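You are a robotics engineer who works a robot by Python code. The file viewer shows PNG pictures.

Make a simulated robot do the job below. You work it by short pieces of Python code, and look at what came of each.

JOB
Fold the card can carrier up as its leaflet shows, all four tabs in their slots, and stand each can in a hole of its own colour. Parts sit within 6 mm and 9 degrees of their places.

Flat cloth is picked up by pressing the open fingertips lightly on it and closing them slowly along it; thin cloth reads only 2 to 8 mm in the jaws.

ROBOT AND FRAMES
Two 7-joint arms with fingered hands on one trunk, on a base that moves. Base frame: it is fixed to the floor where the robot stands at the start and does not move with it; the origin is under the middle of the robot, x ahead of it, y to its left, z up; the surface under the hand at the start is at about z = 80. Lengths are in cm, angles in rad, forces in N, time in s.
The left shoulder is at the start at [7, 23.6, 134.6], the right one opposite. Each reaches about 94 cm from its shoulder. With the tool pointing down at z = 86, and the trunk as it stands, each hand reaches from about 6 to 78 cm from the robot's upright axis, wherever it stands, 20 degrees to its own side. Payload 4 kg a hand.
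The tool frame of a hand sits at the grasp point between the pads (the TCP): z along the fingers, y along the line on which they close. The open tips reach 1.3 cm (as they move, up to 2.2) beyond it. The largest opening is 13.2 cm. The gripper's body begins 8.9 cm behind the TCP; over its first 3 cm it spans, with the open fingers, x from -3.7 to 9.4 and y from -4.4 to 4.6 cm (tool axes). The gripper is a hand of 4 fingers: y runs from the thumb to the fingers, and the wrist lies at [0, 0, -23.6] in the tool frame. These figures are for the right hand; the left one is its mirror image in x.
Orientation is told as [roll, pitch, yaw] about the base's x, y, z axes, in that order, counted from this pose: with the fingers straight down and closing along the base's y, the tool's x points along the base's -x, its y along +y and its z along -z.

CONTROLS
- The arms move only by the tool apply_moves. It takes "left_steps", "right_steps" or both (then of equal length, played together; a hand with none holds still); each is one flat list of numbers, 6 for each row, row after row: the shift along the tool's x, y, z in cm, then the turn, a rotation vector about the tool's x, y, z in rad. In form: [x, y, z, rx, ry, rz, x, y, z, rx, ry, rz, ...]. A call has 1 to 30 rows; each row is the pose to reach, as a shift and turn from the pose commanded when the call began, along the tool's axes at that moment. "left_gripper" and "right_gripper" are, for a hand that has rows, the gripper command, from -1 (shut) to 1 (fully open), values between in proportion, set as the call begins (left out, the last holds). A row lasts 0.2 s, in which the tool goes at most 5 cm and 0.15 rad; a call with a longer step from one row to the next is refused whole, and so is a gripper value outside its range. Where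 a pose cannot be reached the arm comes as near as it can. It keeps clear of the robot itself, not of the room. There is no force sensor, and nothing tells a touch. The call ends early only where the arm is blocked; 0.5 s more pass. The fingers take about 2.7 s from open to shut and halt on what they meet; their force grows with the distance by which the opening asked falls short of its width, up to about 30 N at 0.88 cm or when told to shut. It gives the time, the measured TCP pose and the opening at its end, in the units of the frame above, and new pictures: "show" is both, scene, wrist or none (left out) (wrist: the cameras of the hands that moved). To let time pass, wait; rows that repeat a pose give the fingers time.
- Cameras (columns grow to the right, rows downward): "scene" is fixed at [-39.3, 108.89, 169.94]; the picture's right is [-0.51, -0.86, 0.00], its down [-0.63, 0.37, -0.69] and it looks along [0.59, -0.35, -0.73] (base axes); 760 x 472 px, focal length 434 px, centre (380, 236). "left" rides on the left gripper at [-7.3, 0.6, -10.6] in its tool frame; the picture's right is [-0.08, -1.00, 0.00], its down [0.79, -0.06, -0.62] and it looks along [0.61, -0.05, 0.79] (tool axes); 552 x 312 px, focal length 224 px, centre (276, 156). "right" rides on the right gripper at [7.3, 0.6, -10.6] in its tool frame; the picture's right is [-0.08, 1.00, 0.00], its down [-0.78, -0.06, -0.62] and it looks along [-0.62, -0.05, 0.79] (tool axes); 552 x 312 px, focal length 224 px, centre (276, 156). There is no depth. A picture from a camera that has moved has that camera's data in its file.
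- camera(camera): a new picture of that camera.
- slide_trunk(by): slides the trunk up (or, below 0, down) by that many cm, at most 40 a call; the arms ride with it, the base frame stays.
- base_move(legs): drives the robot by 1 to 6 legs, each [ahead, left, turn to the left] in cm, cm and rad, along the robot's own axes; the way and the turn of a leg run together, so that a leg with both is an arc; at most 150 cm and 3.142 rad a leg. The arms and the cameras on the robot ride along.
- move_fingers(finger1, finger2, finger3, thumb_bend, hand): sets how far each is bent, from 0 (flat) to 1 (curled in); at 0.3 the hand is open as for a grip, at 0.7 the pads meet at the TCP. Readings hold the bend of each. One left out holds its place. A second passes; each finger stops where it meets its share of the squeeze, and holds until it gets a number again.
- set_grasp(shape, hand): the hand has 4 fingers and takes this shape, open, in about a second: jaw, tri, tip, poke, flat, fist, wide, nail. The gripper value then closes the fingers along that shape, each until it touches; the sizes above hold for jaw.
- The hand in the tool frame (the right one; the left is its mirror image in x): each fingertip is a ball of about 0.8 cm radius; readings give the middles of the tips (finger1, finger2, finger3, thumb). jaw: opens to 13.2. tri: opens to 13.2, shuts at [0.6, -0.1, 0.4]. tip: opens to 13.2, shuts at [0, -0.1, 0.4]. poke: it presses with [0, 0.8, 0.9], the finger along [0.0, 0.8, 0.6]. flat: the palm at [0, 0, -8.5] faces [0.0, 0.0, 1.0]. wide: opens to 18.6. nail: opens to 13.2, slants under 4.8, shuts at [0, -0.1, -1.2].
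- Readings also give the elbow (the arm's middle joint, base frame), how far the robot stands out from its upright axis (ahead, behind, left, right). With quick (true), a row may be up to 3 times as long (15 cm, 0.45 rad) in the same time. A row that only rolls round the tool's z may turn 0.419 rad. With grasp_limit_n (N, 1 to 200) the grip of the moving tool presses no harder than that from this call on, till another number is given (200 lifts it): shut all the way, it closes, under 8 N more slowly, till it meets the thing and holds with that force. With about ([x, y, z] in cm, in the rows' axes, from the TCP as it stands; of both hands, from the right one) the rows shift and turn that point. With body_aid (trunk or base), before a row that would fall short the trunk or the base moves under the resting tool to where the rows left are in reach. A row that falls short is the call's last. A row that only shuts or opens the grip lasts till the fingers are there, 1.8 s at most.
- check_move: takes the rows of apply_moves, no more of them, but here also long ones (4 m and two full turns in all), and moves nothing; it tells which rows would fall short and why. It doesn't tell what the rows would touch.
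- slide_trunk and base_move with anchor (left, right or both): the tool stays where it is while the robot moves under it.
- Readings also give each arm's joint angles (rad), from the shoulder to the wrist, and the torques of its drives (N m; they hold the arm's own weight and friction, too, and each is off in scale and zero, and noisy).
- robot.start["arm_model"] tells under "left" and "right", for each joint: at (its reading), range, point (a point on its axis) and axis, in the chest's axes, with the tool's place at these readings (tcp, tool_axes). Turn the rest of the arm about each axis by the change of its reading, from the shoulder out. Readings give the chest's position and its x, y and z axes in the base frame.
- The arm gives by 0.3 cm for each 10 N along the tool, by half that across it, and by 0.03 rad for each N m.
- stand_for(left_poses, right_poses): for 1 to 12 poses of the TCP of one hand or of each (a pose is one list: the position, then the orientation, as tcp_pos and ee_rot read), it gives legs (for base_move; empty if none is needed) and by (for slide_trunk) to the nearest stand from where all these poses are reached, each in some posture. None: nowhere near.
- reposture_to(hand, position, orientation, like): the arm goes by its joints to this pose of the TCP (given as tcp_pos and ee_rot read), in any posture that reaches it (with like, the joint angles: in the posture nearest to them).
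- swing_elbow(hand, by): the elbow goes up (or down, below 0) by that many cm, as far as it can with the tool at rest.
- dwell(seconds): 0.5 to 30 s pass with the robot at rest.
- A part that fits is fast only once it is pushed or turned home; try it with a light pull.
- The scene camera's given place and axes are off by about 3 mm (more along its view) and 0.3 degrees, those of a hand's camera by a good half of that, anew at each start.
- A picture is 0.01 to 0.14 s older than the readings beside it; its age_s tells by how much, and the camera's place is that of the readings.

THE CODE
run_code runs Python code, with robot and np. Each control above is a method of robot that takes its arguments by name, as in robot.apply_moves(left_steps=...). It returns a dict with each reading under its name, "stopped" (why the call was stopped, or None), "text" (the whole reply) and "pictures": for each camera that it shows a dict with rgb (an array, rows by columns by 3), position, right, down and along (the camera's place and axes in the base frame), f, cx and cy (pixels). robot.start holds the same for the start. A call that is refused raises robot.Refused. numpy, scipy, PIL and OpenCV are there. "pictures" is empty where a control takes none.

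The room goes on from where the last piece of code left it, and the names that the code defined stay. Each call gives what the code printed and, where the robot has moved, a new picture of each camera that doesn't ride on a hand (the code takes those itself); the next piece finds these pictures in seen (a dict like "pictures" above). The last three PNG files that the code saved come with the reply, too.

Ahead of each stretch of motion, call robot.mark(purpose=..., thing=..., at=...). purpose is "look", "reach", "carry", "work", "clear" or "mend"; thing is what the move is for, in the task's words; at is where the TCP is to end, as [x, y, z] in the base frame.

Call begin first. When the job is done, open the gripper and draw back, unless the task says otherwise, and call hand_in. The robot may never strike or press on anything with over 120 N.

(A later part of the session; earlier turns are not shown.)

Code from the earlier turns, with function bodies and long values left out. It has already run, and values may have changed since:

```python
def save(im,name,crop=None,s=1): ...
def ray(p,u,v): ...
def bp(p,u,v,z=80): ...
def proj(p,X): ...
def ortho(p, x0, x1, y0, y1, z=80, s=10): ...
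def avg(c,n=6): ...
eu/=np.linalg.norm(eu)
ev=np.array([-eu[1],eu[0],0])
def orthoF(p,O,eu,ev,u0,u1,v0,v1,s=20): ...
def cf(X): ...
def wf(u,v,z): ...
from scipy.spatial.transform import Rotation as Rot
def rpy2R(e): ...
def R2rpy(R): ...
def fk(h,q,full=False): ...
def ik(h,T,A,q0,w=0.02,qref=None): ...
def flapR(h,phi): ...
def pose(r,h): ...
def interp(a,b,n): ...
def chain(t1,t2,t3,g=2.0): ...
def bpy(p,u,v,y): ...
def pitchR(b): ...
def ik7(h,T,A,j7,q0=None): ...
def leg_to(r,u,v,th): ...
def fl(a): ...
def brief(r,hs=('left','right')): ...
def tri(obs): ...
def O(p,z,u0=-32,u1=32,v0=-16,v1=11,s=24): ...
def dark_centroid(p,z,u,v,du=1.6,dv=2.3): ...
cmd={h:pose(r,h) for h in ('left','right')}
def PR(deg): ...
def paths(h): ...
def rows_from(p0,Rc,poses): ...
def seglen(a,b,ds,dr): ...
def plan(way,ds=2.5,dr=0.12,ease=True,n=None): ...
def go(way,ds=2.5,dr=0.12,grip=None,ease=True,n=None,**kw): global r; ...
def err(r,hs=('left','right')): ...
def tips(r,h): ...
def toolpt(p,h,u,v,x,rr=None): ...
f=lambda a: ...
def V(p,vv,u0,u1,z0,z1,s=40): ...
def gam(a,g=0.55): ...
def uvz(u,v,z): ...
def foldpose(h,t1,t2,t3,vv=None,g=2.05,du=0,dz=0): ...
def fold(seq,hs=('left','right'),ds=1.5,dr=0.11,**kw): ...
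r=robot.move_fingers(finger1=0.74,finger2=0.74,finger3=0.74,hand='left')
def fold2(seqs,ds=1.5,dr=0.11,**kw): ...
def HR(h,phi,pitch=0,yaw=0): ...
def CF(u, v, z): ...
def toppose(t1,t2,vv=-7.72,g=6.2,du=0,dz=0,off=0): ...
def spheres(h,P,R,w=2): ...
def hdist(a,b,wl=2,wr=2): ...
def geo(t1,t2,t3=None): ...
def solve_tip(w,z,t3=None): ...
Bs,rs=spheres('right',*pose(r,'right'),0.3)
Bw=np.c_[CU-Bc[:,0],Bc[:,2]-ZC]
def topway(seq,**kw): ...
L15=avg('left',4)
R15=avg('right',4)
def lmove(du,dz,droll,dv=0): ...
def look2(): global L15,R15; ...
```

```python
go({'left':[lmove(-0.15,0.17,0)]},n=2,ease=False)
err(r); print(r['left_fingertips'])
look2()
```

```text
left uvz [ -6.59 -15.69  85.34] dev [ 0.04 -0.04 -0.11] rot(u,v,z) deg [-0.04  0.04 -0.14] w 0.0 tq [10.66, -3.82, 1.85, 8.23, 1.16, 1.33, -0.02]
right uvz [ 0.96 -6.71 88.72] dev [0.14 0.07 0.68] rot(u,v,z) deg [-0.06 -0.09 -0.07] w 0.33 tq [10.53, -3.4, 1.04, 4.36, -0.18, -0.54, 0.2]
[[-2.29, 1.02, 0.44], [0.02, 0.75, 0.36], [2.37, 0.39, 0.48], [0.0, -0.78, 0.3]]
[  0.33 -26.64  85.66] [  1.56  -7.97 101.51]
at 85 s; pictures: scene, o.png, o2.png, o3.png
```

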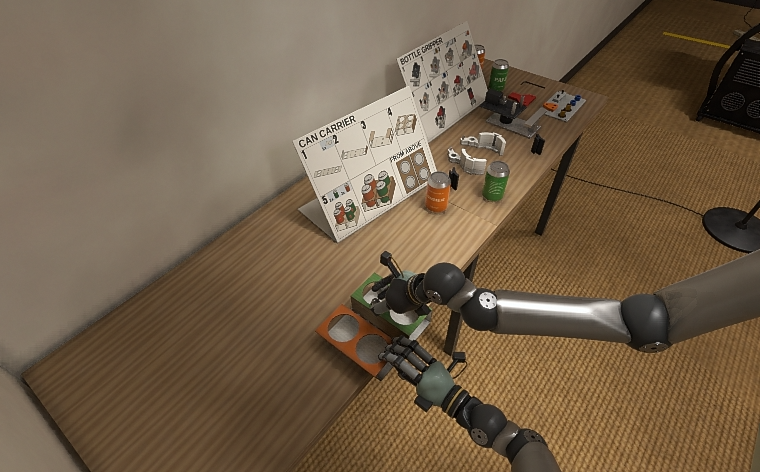

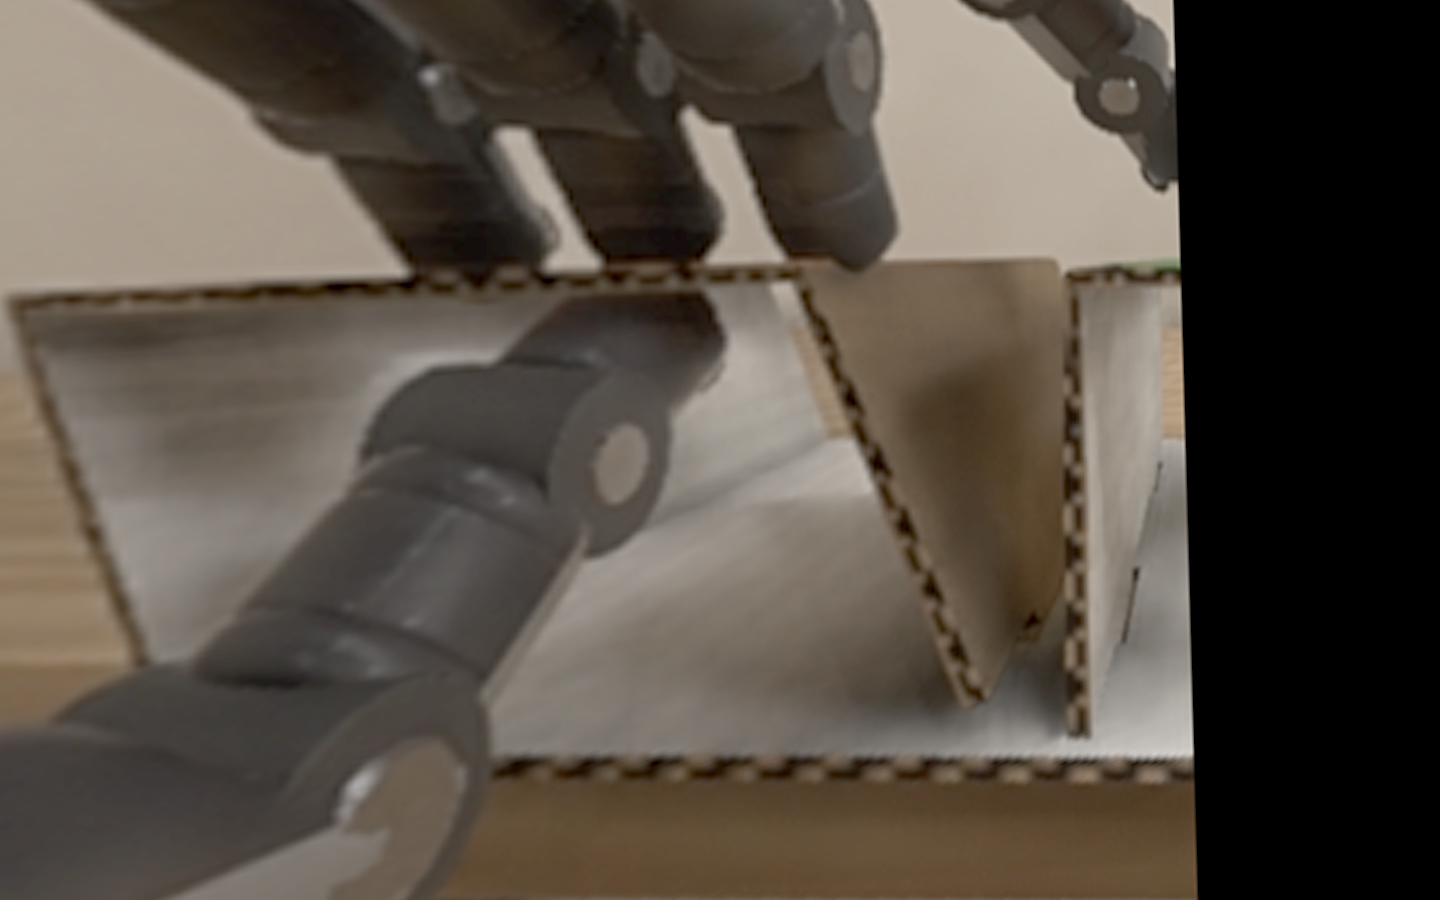

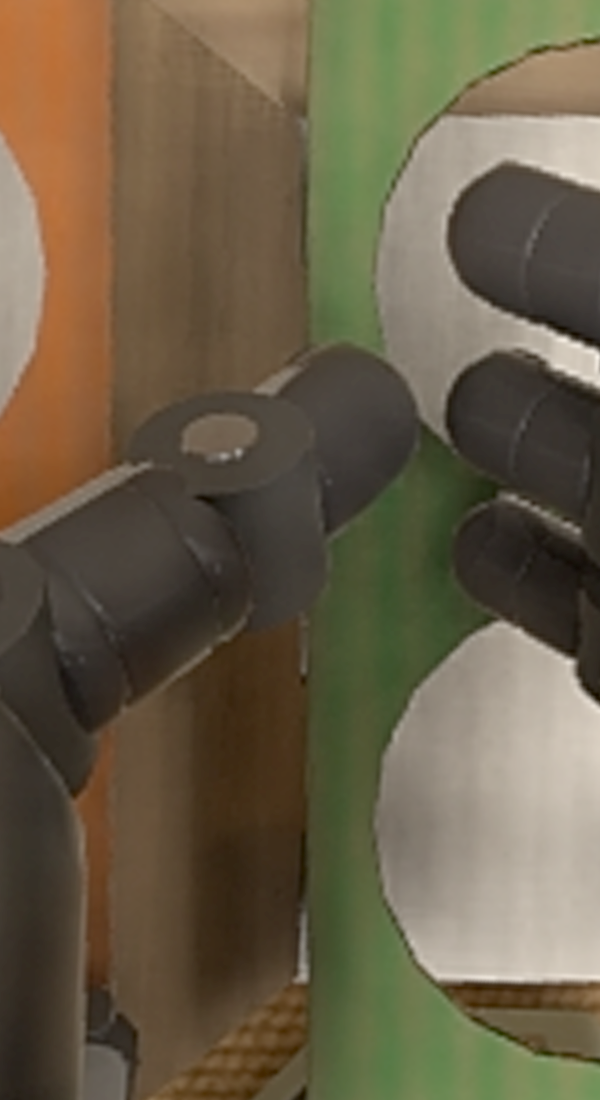

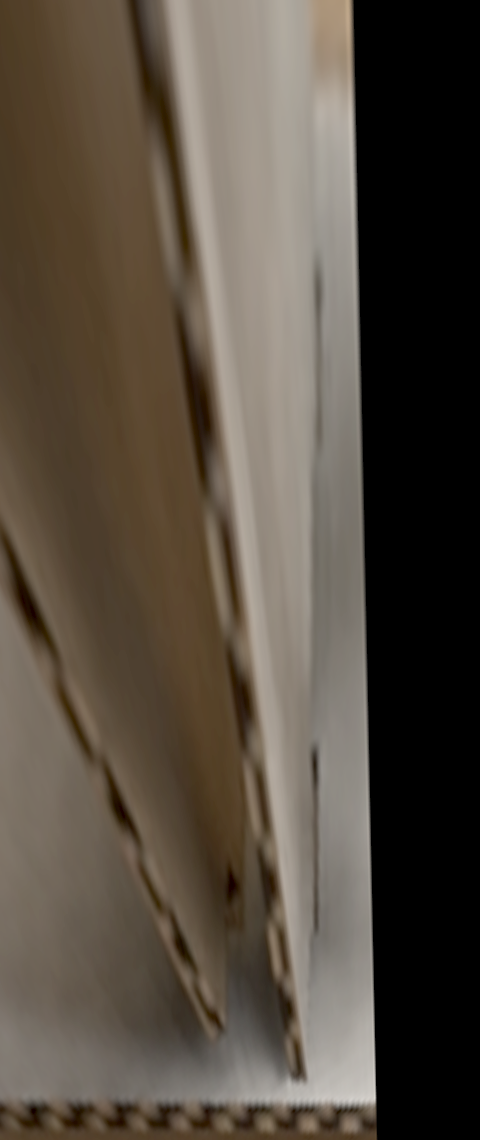

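```python
robot.mark(purpose='work',thing='left tabs of the card can carrier',at=fl(toppose(90,90)[0]))
go({'left':[lmove(-0.14,-0.03,0),lmove(-0.14,-0.22,0),lmove(-0.06,-0.44,0)]},n=3,ease=False)
err(r); print(r['left_fingertips'])
look2()
```

```text
left uvz [ -6.78 -15.77  85.35] dev [-0.09 -0.12  0.34] rot(u,v,z) deg [ 0.13 -0.14 -0.09] w 0.0 tq [8.51, -4.13, 1.19, 6.33, 0.67, 0.63, 0.03]
right uvz [ 0.94 -6.71 88.75] dev [0.12 0.07 0.71] rot(u,v,z) deg [ 0.16  0.04 -0.08] w 0.29 tq [10.59, -3.35, 1.21, 3.77, -0.23, -0.51, 0.21]
[[-2.34, 0.93, 0.45], [0.02, 0.75, 0.36], [2.37, 0.39, 0.48], [0.0, -0.78, 0.3]]
[  0.36 -26.59  85.5 ] [  1.47  -8.06 101.51]
at 86 s; pictures: scene, o.png, o2.png, o3.png
```

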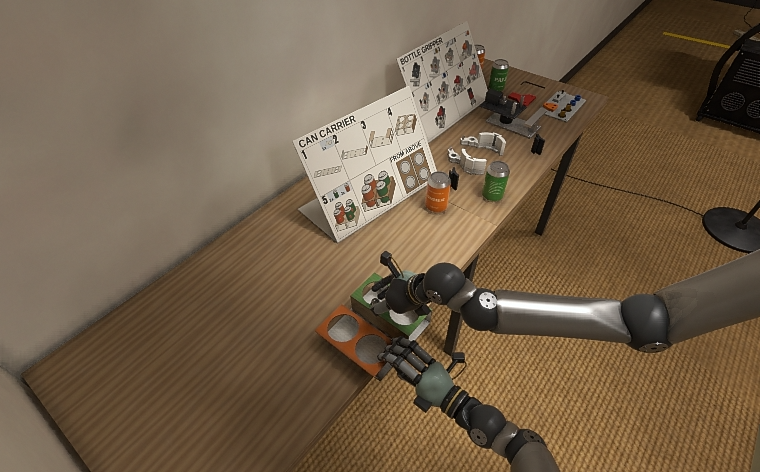

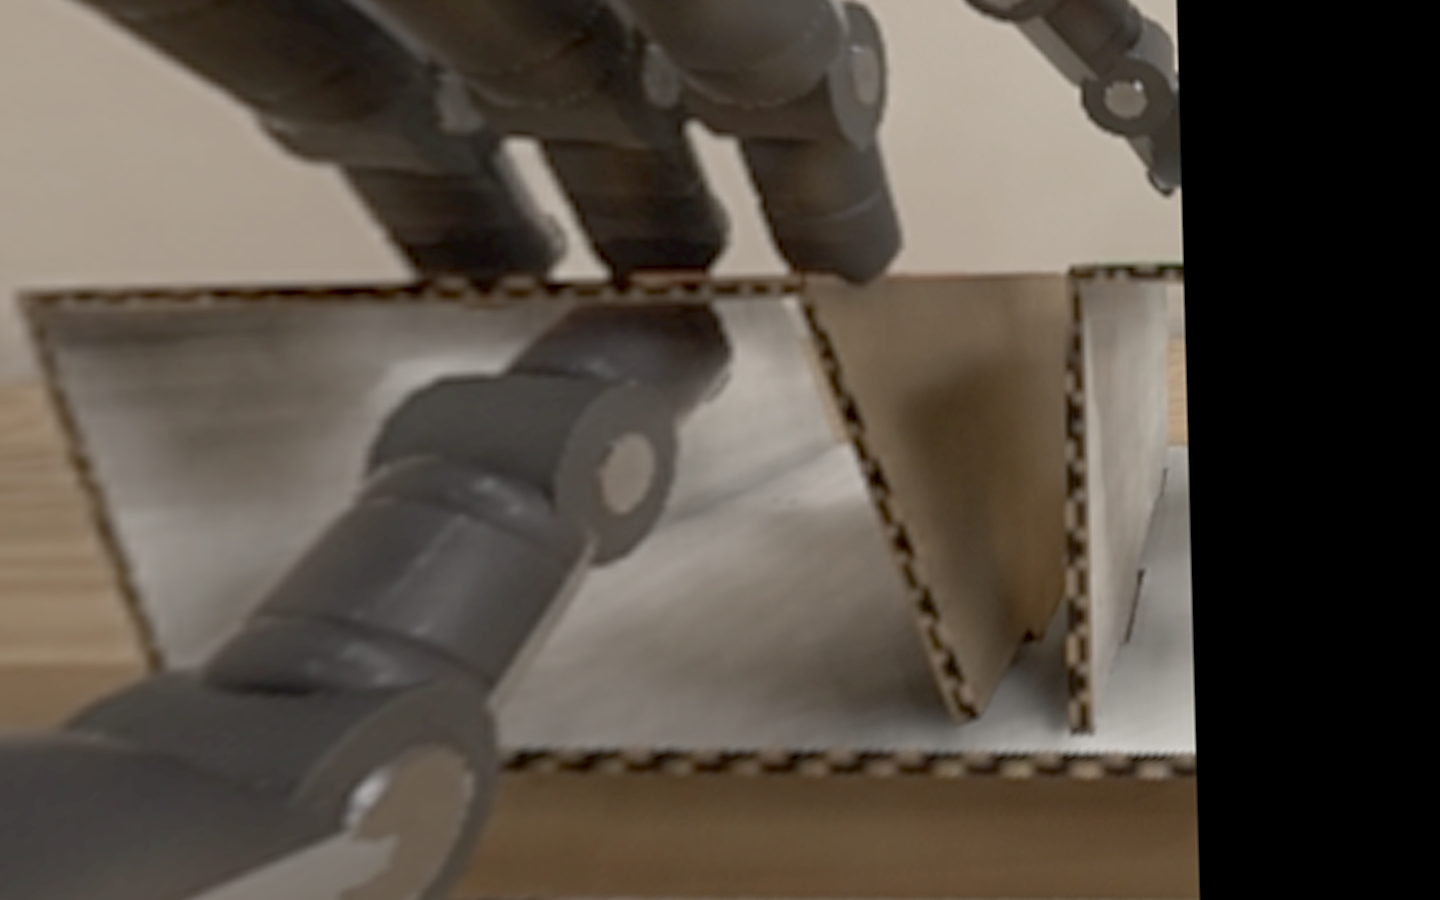

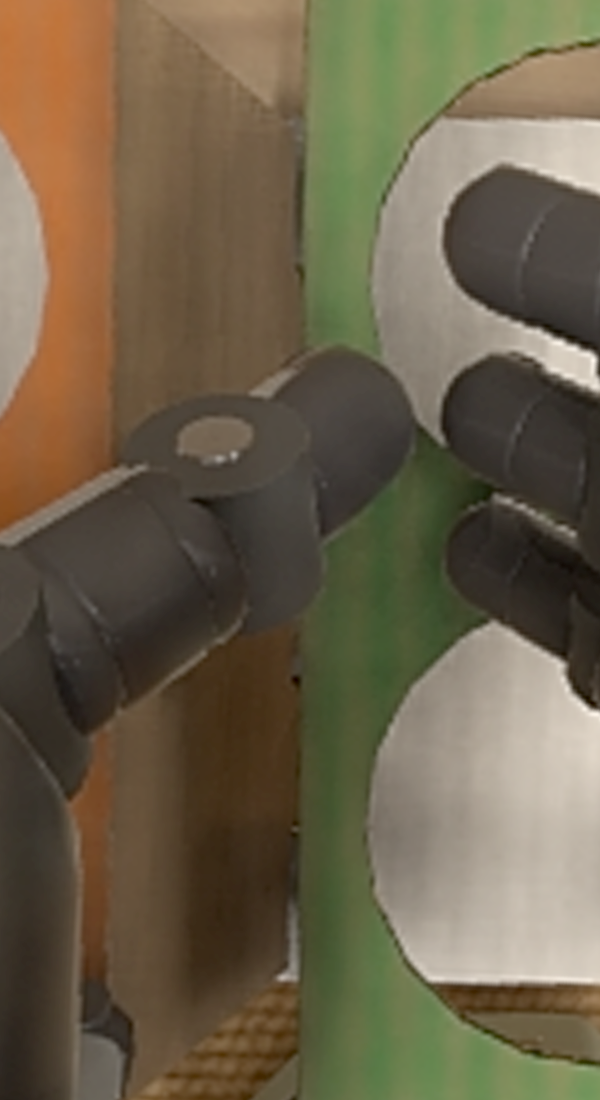

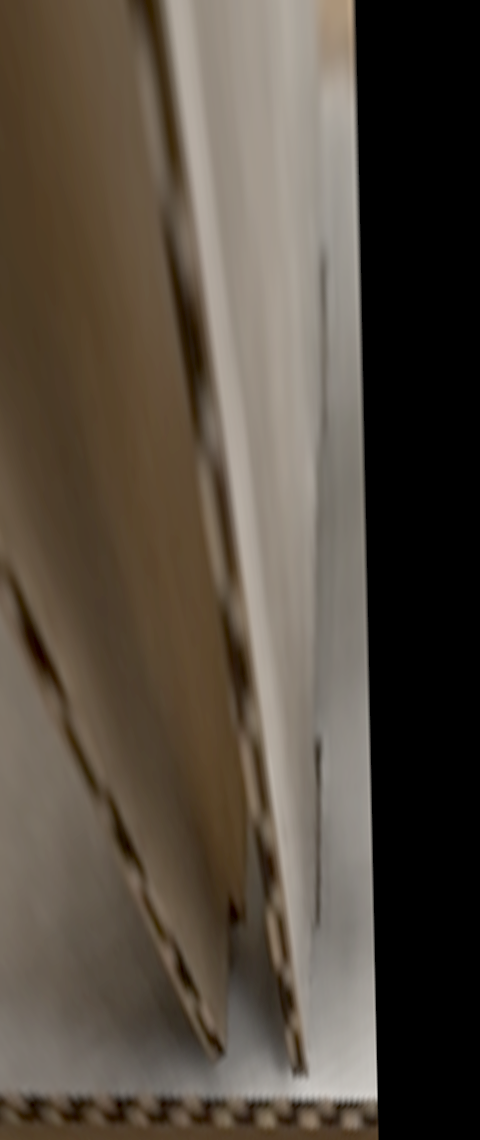

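```python
L15=avg('left',12)
save(gam(V(L15,-13.7,-3.6,0.4,79,82,300),0.5),'o.png')
R15=avg('right',8)
save(gam(O(R15,80.28,-3.5,-0.5,-15,-9,160),0.5),'o2.png')
```

```text
at 86 s; pictures: o.png, o2.png
```

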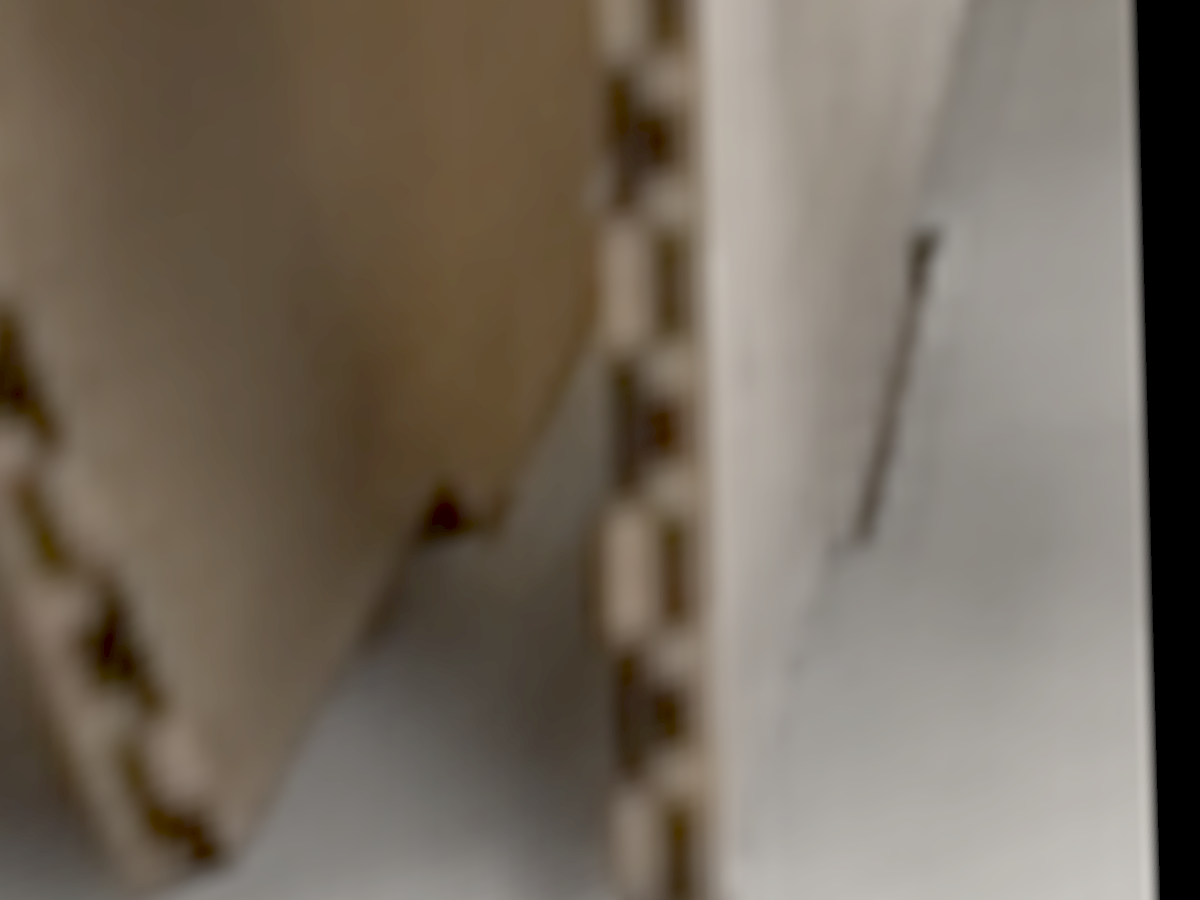

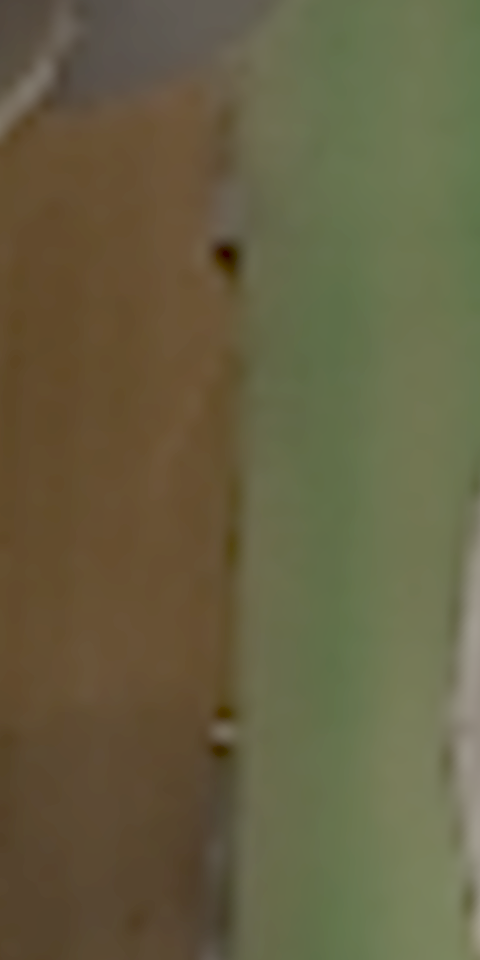

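```python
go({'left':[lmove(0.5,0.06,0.1),lmove(1.0,0.1,0.2)]},n=4,ease=False)
err(r); print(r['left_fingertips'])
look2()
```

```text
left uvz [ -6.04 -15.82  85.14] dev [-0.35 -0.17  0.03] rot(u,v,z) deg [-0.04 -0.05  0.26] w 0.0 tq [9.36, -7.6, -1.24, 7.99, -0.7, 1.3, 0.03]
right uvz [ 0.78 -6.8  88.78] dev [-0.04 -0.02  0.74] rot(u,v,z) deg [0.16 0.   0.  ] w 0.34 tq [10.12, -3.05, 0.19, 4.08, -0.22, -0.91, 0.21]
[[-2.34, 0.93, 0.45], [0.02, 0.75, 0.36], [2.37, 0.39, 0.48], [0.0, -0.78, 0.3]]
[  0.95 -26.53  85.38] [  1.42  -8.06 101.48]
at 87 s; pictures: scene, o.png, o2.png, o3.png
```

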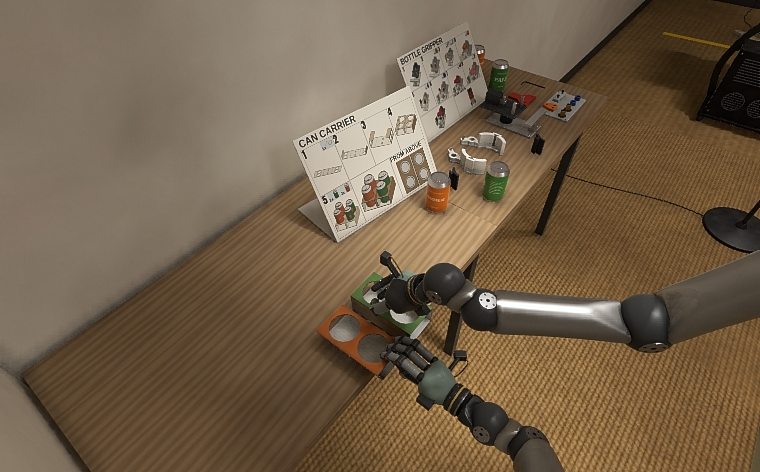

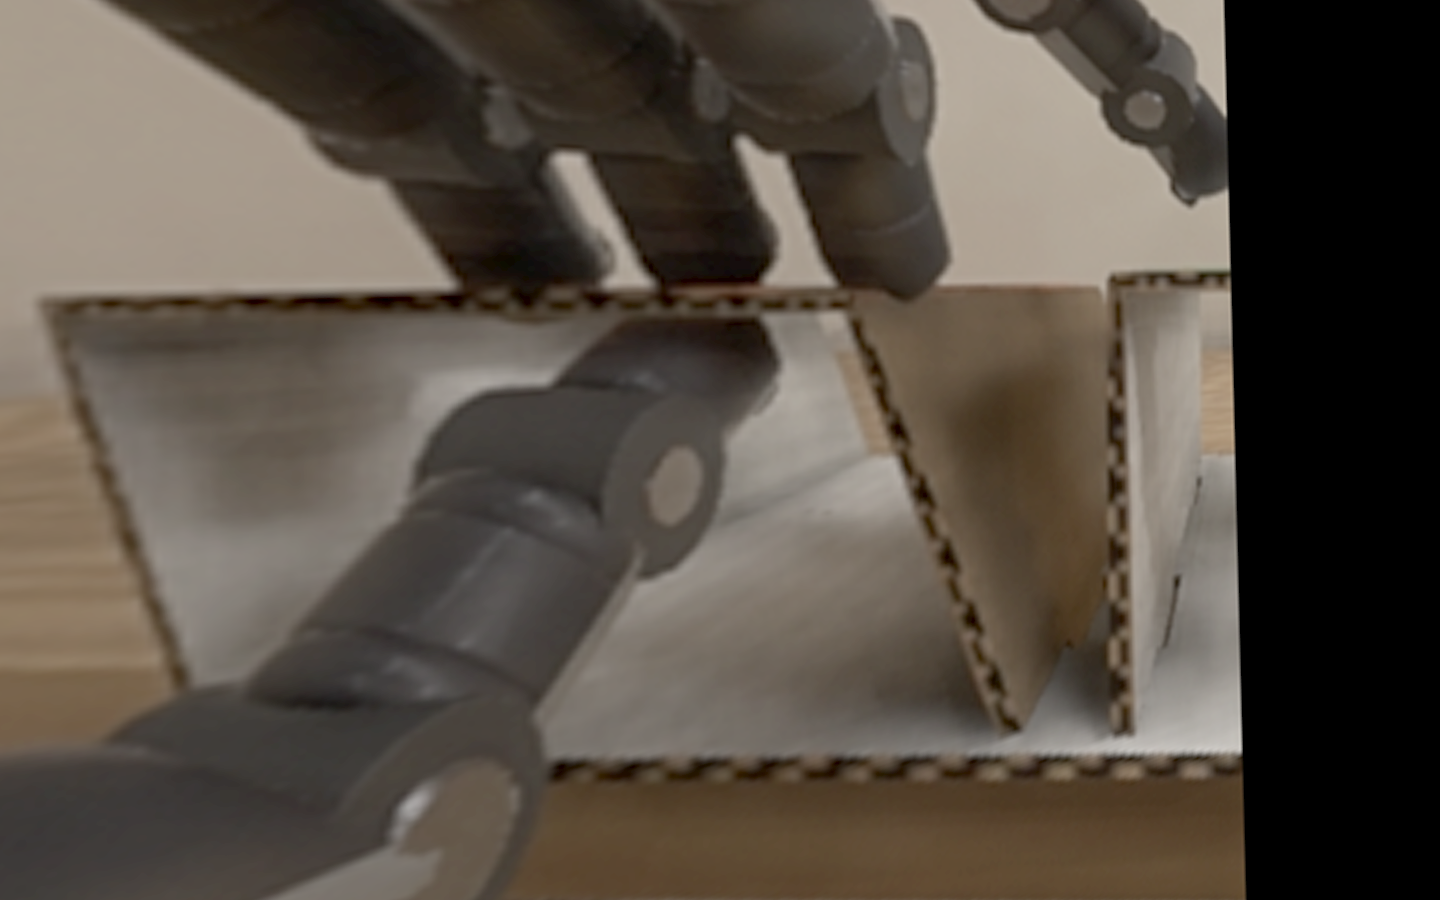

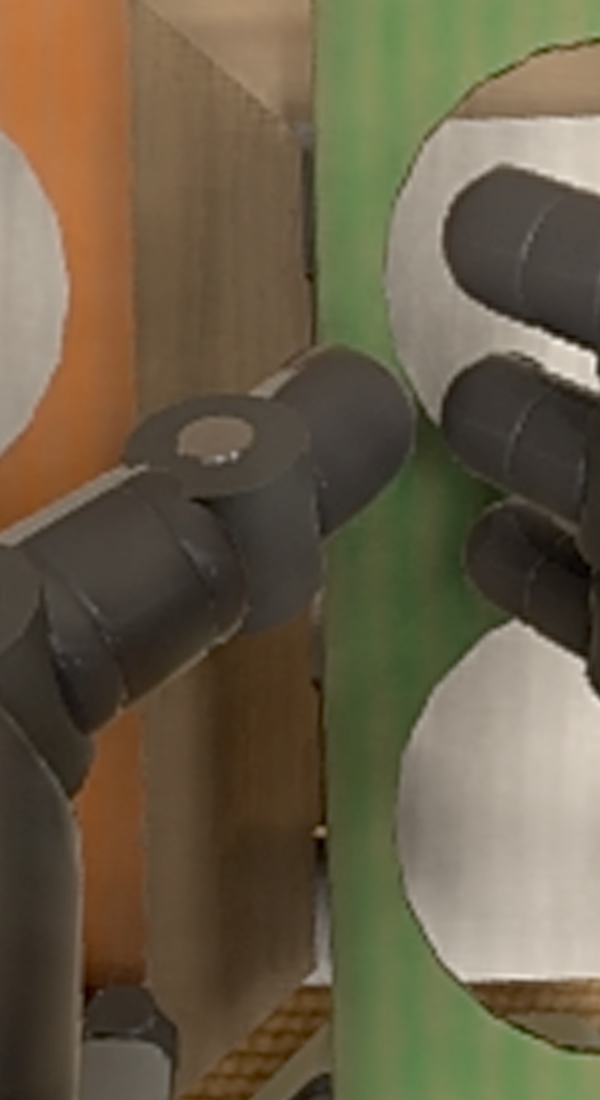

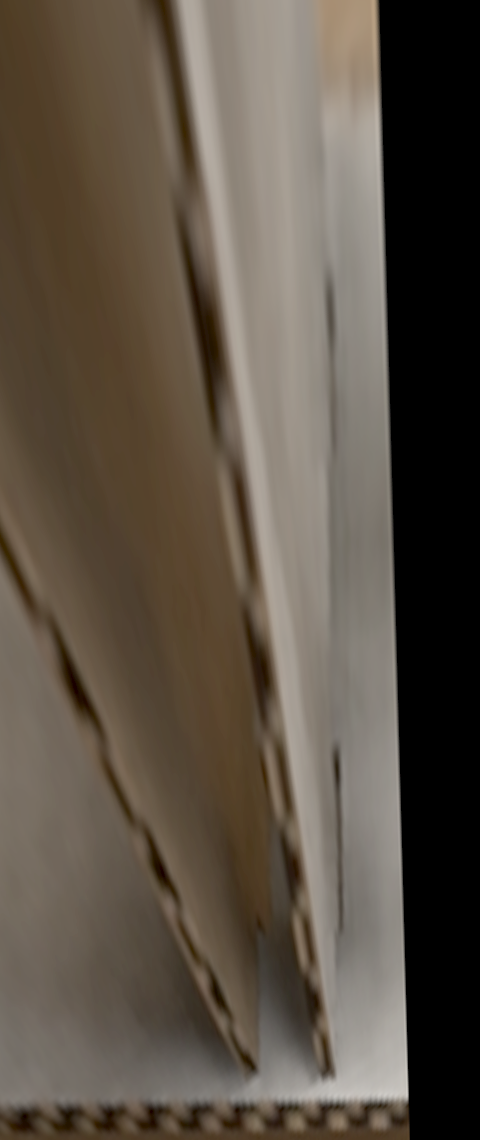

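```python
robot.mark(purpose='mend',thing='leaning left wall of the card can carrier',at=fl(lmove(1.8,0.3,0)[0]))
rp,rR=cmd['right']
go({'left':[lmove(0,0,0),lmove(0.6,0.1,0)],'right':[(rp+uvz(0,0,-0.6),rR),(rp+uvz(-0.3,0,-0.7),rR)]},n=5,ease=False)
err(r); print(r['left_fingertips'],r['right_fingertips'])
look2()
```

```text
left uvz [ -5.73 -15.95  85.13] dev [-0.64 -0.3  -0.08] rot(u,v,z) deg [-0.2   0.07  0.44] w 0.0 tq [11.48, -10.05, -2.59, 9.96, -1.58, 1.94, -0.03]
right uvz [ 0.63 -6.7  88.58] dev [0.11 0.08 1.24] rot(u,v,z) deg [ 0.4  -0.52  0.07] w 0.34 tq [3.56, -4.98, -0.67, -0.43, -1.2, -2.04, 0.46]
[[-2.34, 0.93, 0.45], [0.02, 0.75, 0.36], [2.37, 0.39, 0.48], [0.0, -0.78, 0.3]] [[2.31, 0.98, 0.53], [0.01, 0.86, 0.45], [-2.33, 1.14, 0.59], [0.03, -1.16, 0.25]]
[  1.39 -26.71  85.38] [  1.18  -7.96 101.64]
at 89 s; pictures: scene, o.png, o2.png, o3.png
```

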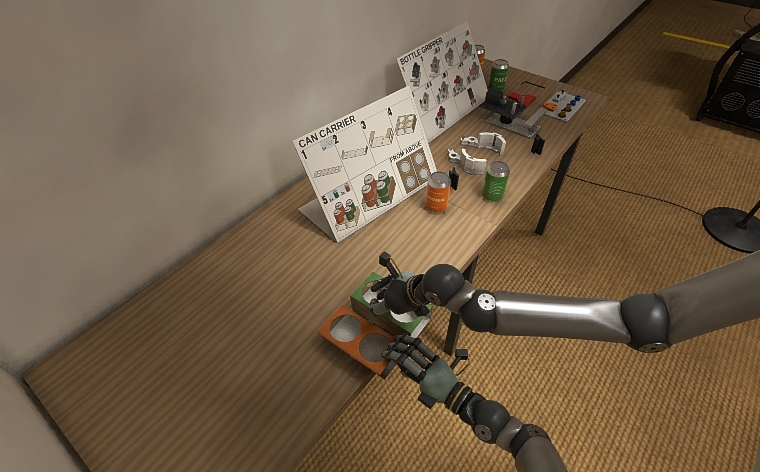

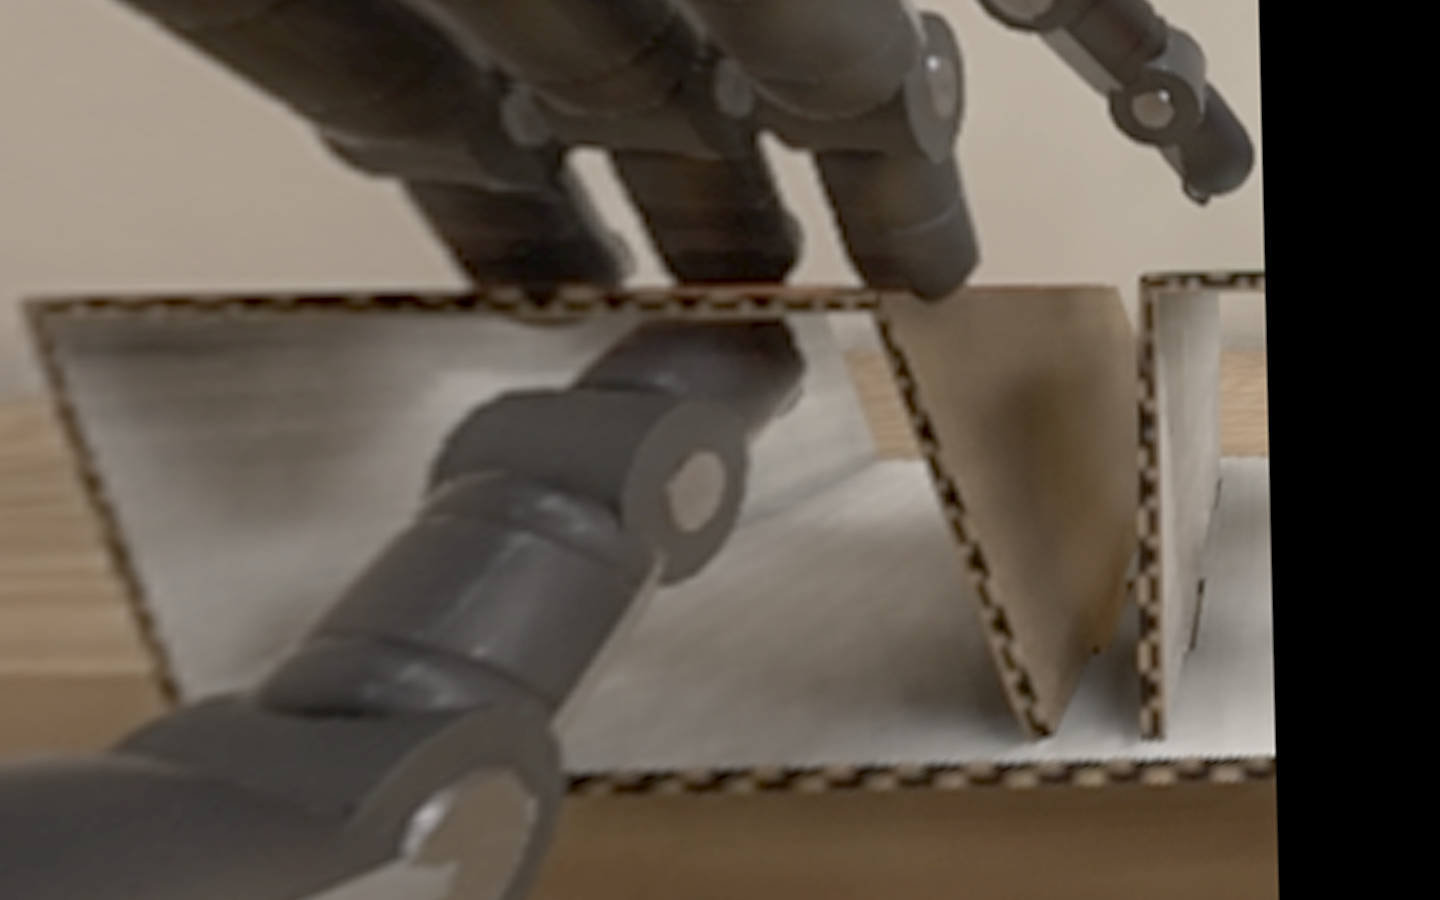

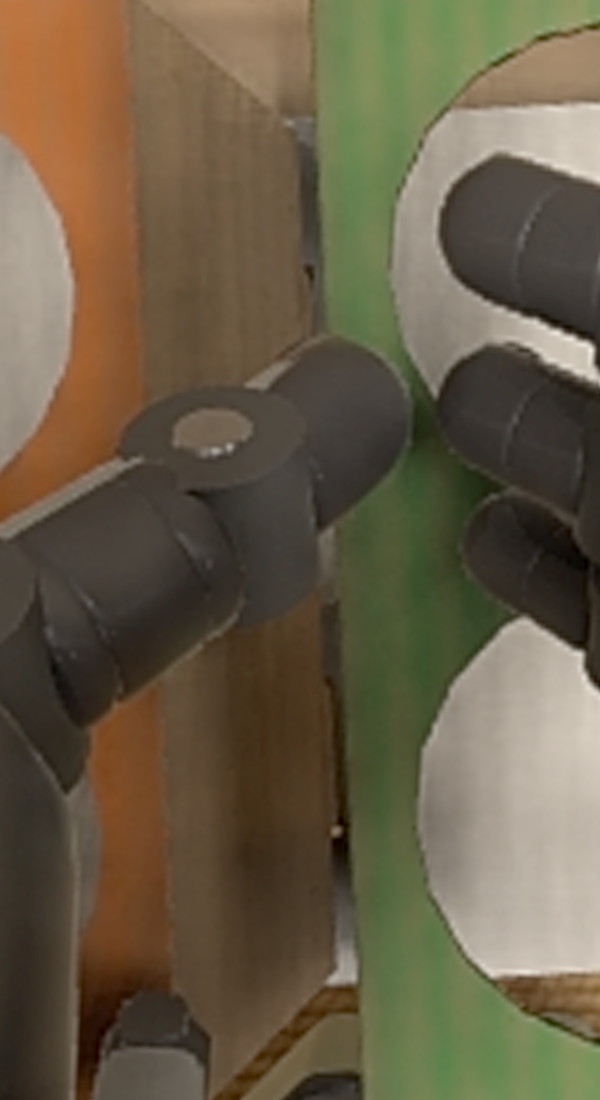

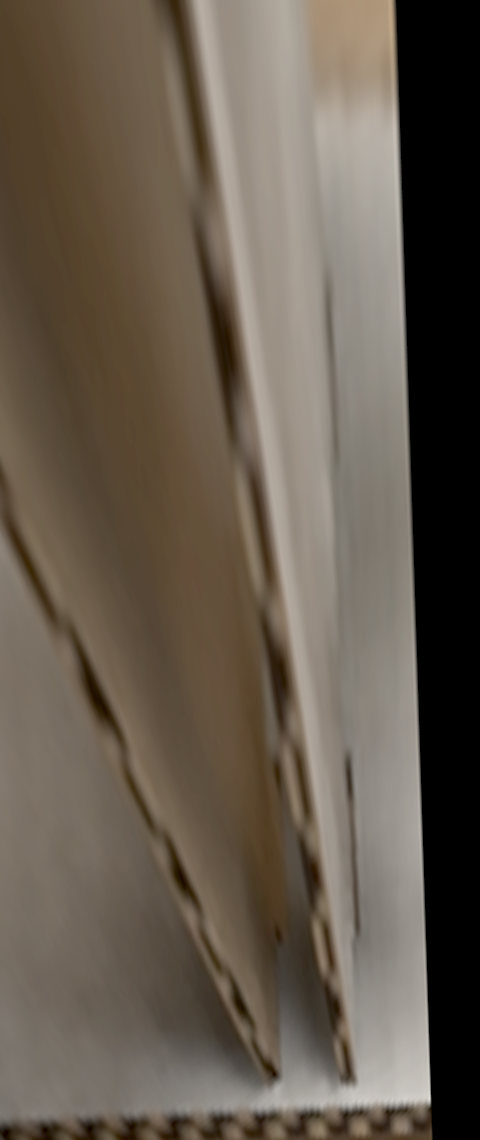

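```python
robot.mark(purpose='mend',thing='left tabs of the card can carrier',at=fl(lmove(-0.8,0.6,0)[0]))
rp,rR=cmd['right']
go({'left':[lmove(-0.6,0,0),lmove(-0.8,0.6,-4)],'right':[(rp+uvz(0.1,0,0),rR),(rp+uvz(0.1,0,0),rR)]},n=6,ease=False)
err(r); print(r['left_fingertips'],r['right_fingertips'])
look2()
```

```text
left uvz [ -5.92 -15.89  86.04] dev [-0.03 -0.24  0.23] rot(u,v,z) deg [ 0.12 -0.24  0.31] w 0.0 tq [10.57, -4.93, 2.17, 8.36, 1.36, 1.64, 0.01]
right uvz [ 0.92 -6.64 88.51] dev [0.3  0.14 1.17] rot(u,v,z) deg [ 0.34 -0.26 -0.16] w 0.31 tq [2.83, -4.79, -0.72, -0.2, -1.1, -2.15, 0.37]
[[-2.34, 0.93, 0.45], [-0.01, 0.72, 0.37], [2.3, 0.32, 0.45], [0.01, -0.74, 0.27]] [[2.31, 0.98, 0.53], [0.01, 0.86, 0.45], [-2.28, 0.76, 0.54], [0.03, -1.16, 0.25]]
[  1.2  -26.63  86.73] [  1.37  -7.9  101.52]
at 90 s; pictures: scene, o.png, o2.png, o3.png
```

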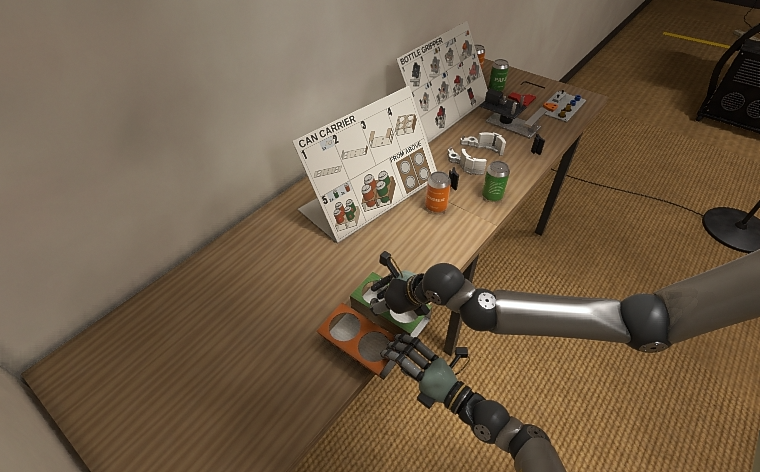

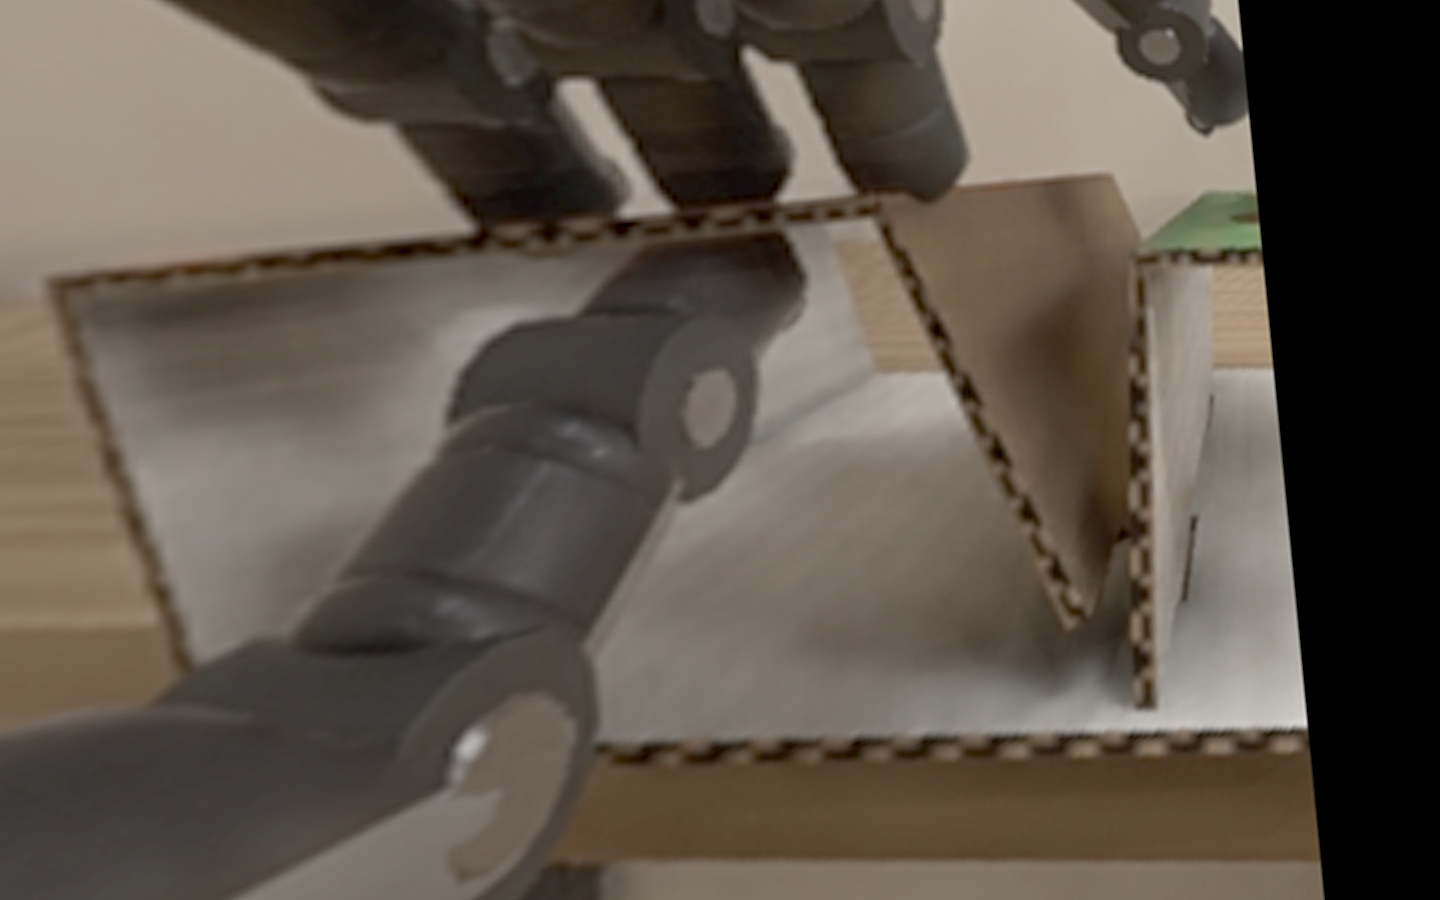

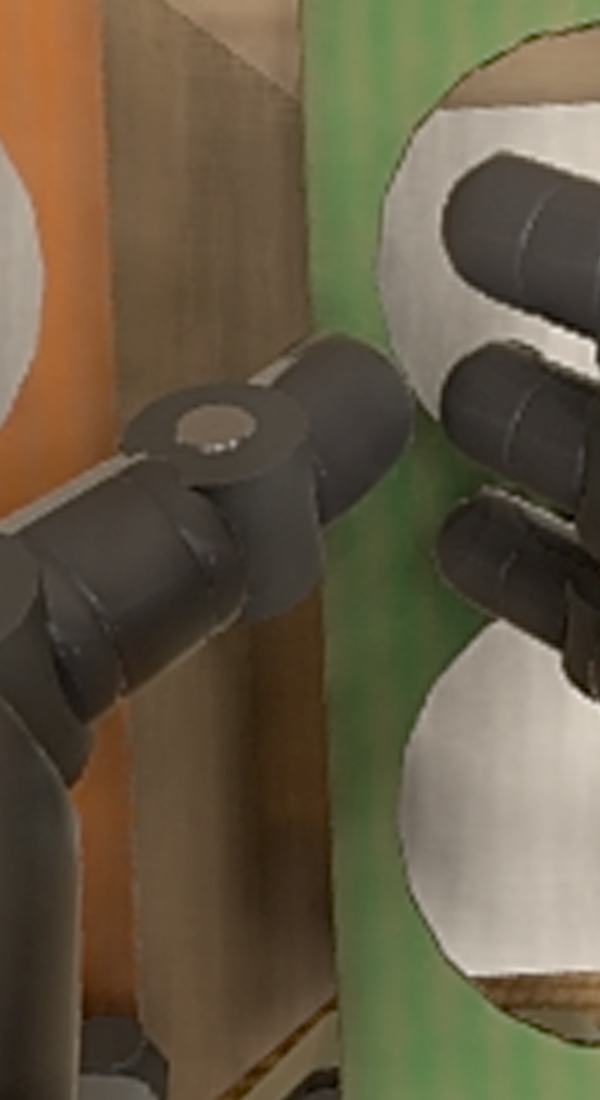

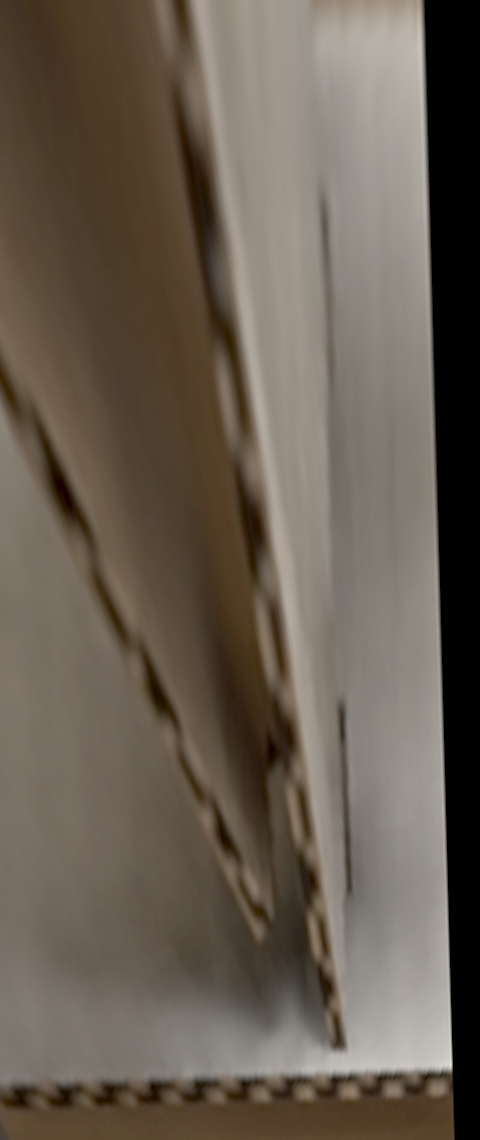

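```python
R16=avg('right',4)
im=gam(O(R16,85.78,-6,12,-19,3,45),0.8); save(im,'o.png')
def greenfit(p,z=85.78,side='green',u0=-6,u1=12,v0=-19,v1=3,s=40):
    im=O(p,z,u0,u1,v0,v1,s).astype(float)
    g=im[...,1]-0.5*(im[...,0]+im[...,2]); return im,g
im,g=greenfit(R16)
m=(g>14)&(im[...,1]>im[...,0]*0.97)
for v in (0,-1,-2,-3,-12,-13,-14,-15,-16):
    row=m[int((3-v)*40)]; xs=np.where(row)[0]; print(v,(xs.min()/40-6,xs.max()/40-6) if len(xs) else None)
for u in (0,2,4,6,7.5):
    col=m[:,int((u+6)*40)]; ys=np.where(col)[0]; print(u,3-ys.min()/40,3-ys.max()/40)
```

```text
0 (np.float64(-1.0499999999999998), np.float64(7.824999999999999))
-1 (np.float64(-1.0250000000000004), np.float64(7.875))
-2 (np.float64(-1.0250000000000004), np.float64(7.925000000000001))
-3 (np.float64(-1.0), np.float64(7.949999999999999))
-12 (np.float64(-0.4249999999999998), np.float64(0.22499999999999964))
-13 (np.float64(-0.47499999999999964), np.float64(0.4500000000000002))
-14 (np.float64(-0.47499999999999964), np.float64(0.9749999999999996))
-15 (np.float64(-0.4249999999999998), np.float64(2.3249999999999993))
-16 (np.float64(-0.4249999999999998), np.float64(4.675000000000001))
0 0.7250000000000001 -16.525
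2 0.7749999999999999 -16.525
4 0.8999999999999999 -16.475
6 0.9249999999999998 -1.2249999999999996
7.5 1.0 -4.475
at 90 s; pictures: o.png
```

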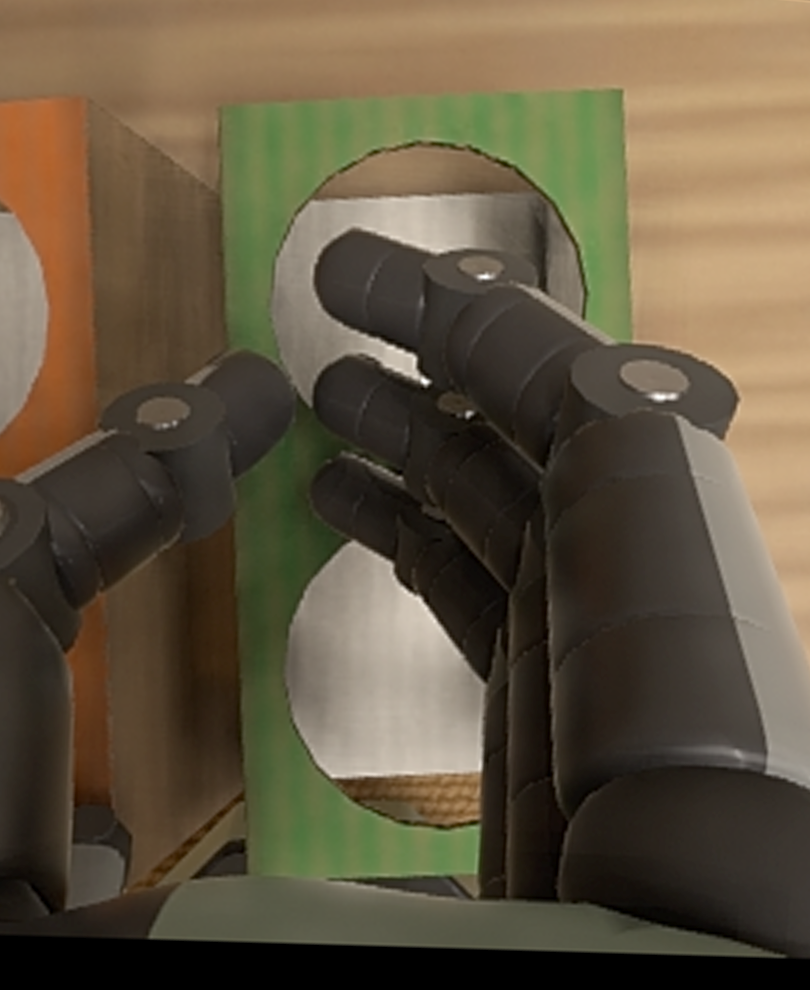

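```python
CU,CV,YAW=-1.31,-7.96,2.15
axc=CF(0,1,0)-CF(0,0,0)
Rnow=cmd['left'][1]; off0=cmd['left'][0]-toppose(70.4,104.6,vv=-7.75,off=4)[0]; print(off0@eu,off0@ev,off0[2])
def tp2(t1,t2,k=1):
    p,_=toppose(t1,t2,vv=-7.75,off=4)
    return (p+off0*k,Rot.from_rotvec(np.radians(t1+t2-175)*axc).as_matrix()@Rnow)
sq=[(70.4,104.6),(60,108),(46,107),(36,97),(38,83),(42,72)]
w=[]
for a,b in zip(sq[:-1],sq[1:]):
    for t in (0.25,0.5,0.75,1):
        q=np.array(a)*(1-t)+np.array(b)*t; w.append(tp2(*q))
        B,C,T,c=geo(*q); pts=np.array([C+(T-C)*k for k in np.linspace(0,1,8)])
        if t in(0.5,1): print(q,'tip',T,'clear',round((np.linalg.norm(pts[:,None]-Bw[None],axis=2)-rs).min(),1))
robot.mark(purpose='mend',thing='left end flap, to be creased harder',at=fl(w[-1][0]))
rp,rR=cmd['right']
go({'left':w,'right':[(rp+uvz(0.15,0,0.5)*min(1,(i+1)/6),rR) for i in range(len(w))]},ds=1.5,dr=0.12)
go({'left':[cmd['left']]},n=1,grip={'left':-0.6})
go({'left':[(cmd['left'][0]-3.6*axc,cmd['left'][1])]},ds=1.5,grip={'left':-0.55})
err(r)
L17=avg('left',4); R17=avg('right',3)
def VC(p,vv,u0,u1,z0,z1,s=70): return orthoF(p,CF(0,vv,0),CF(1,0,0)-CF(0,0,0),np.array([0,0,1.]),u0,u1,z0,z1,s)
save(gam(VC(L17,-8.62,-18,2,78,96,65),0.6),'o.png'); save(R17,'r.png',None,2)
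```

```text
0.20777778466490707 0.24234100951751855 -0.14870854803908173
[ 65.2 106.3] tip [0.33 1.31] clear 3.4
[ 60. 108.] tip [0.57 1.78] clear 3.6
[ 53.  107.5] tip [0.84 2.95] clear 3.8
[ 46 107] tip [1.26 4.08] clear 3.8
[ 41. 102.] tip [1.8 5.8] clear 3.1
[36 97] tip [2.66 7.44] clear 2.4
[37. 90.] tip [3.1  8.66] clear 2.2
[38 83] tip [3.66 9.83] clear 1.6
[40.  77.5] tip [ 3.95 10.58] clear 1.4
[42 72] tip [ 4.27 11.3 ] clear 1.4
left uvz [-11.71 -19.68  89.47] dev [ 0.02 -0.21  0.09] rot(u,v,z) deg [0.07 0.   0.28] w 3.0 tq [5.91, -2.97, 0.45, 8.0, 0.63, 1.11, 0.13]
right uvz [ 0.26 -6.87 88.6 ] dev [-0.51 -0.09  0.76] rot(u,v,z) deg [-0.01  0.26 -0.01] w 0.29 tq [10.01, 1.74, 3.19, 2.35, 0.99, -0.71, -0.02]
at 96 s; pictures: scene, o.png, r.png
```

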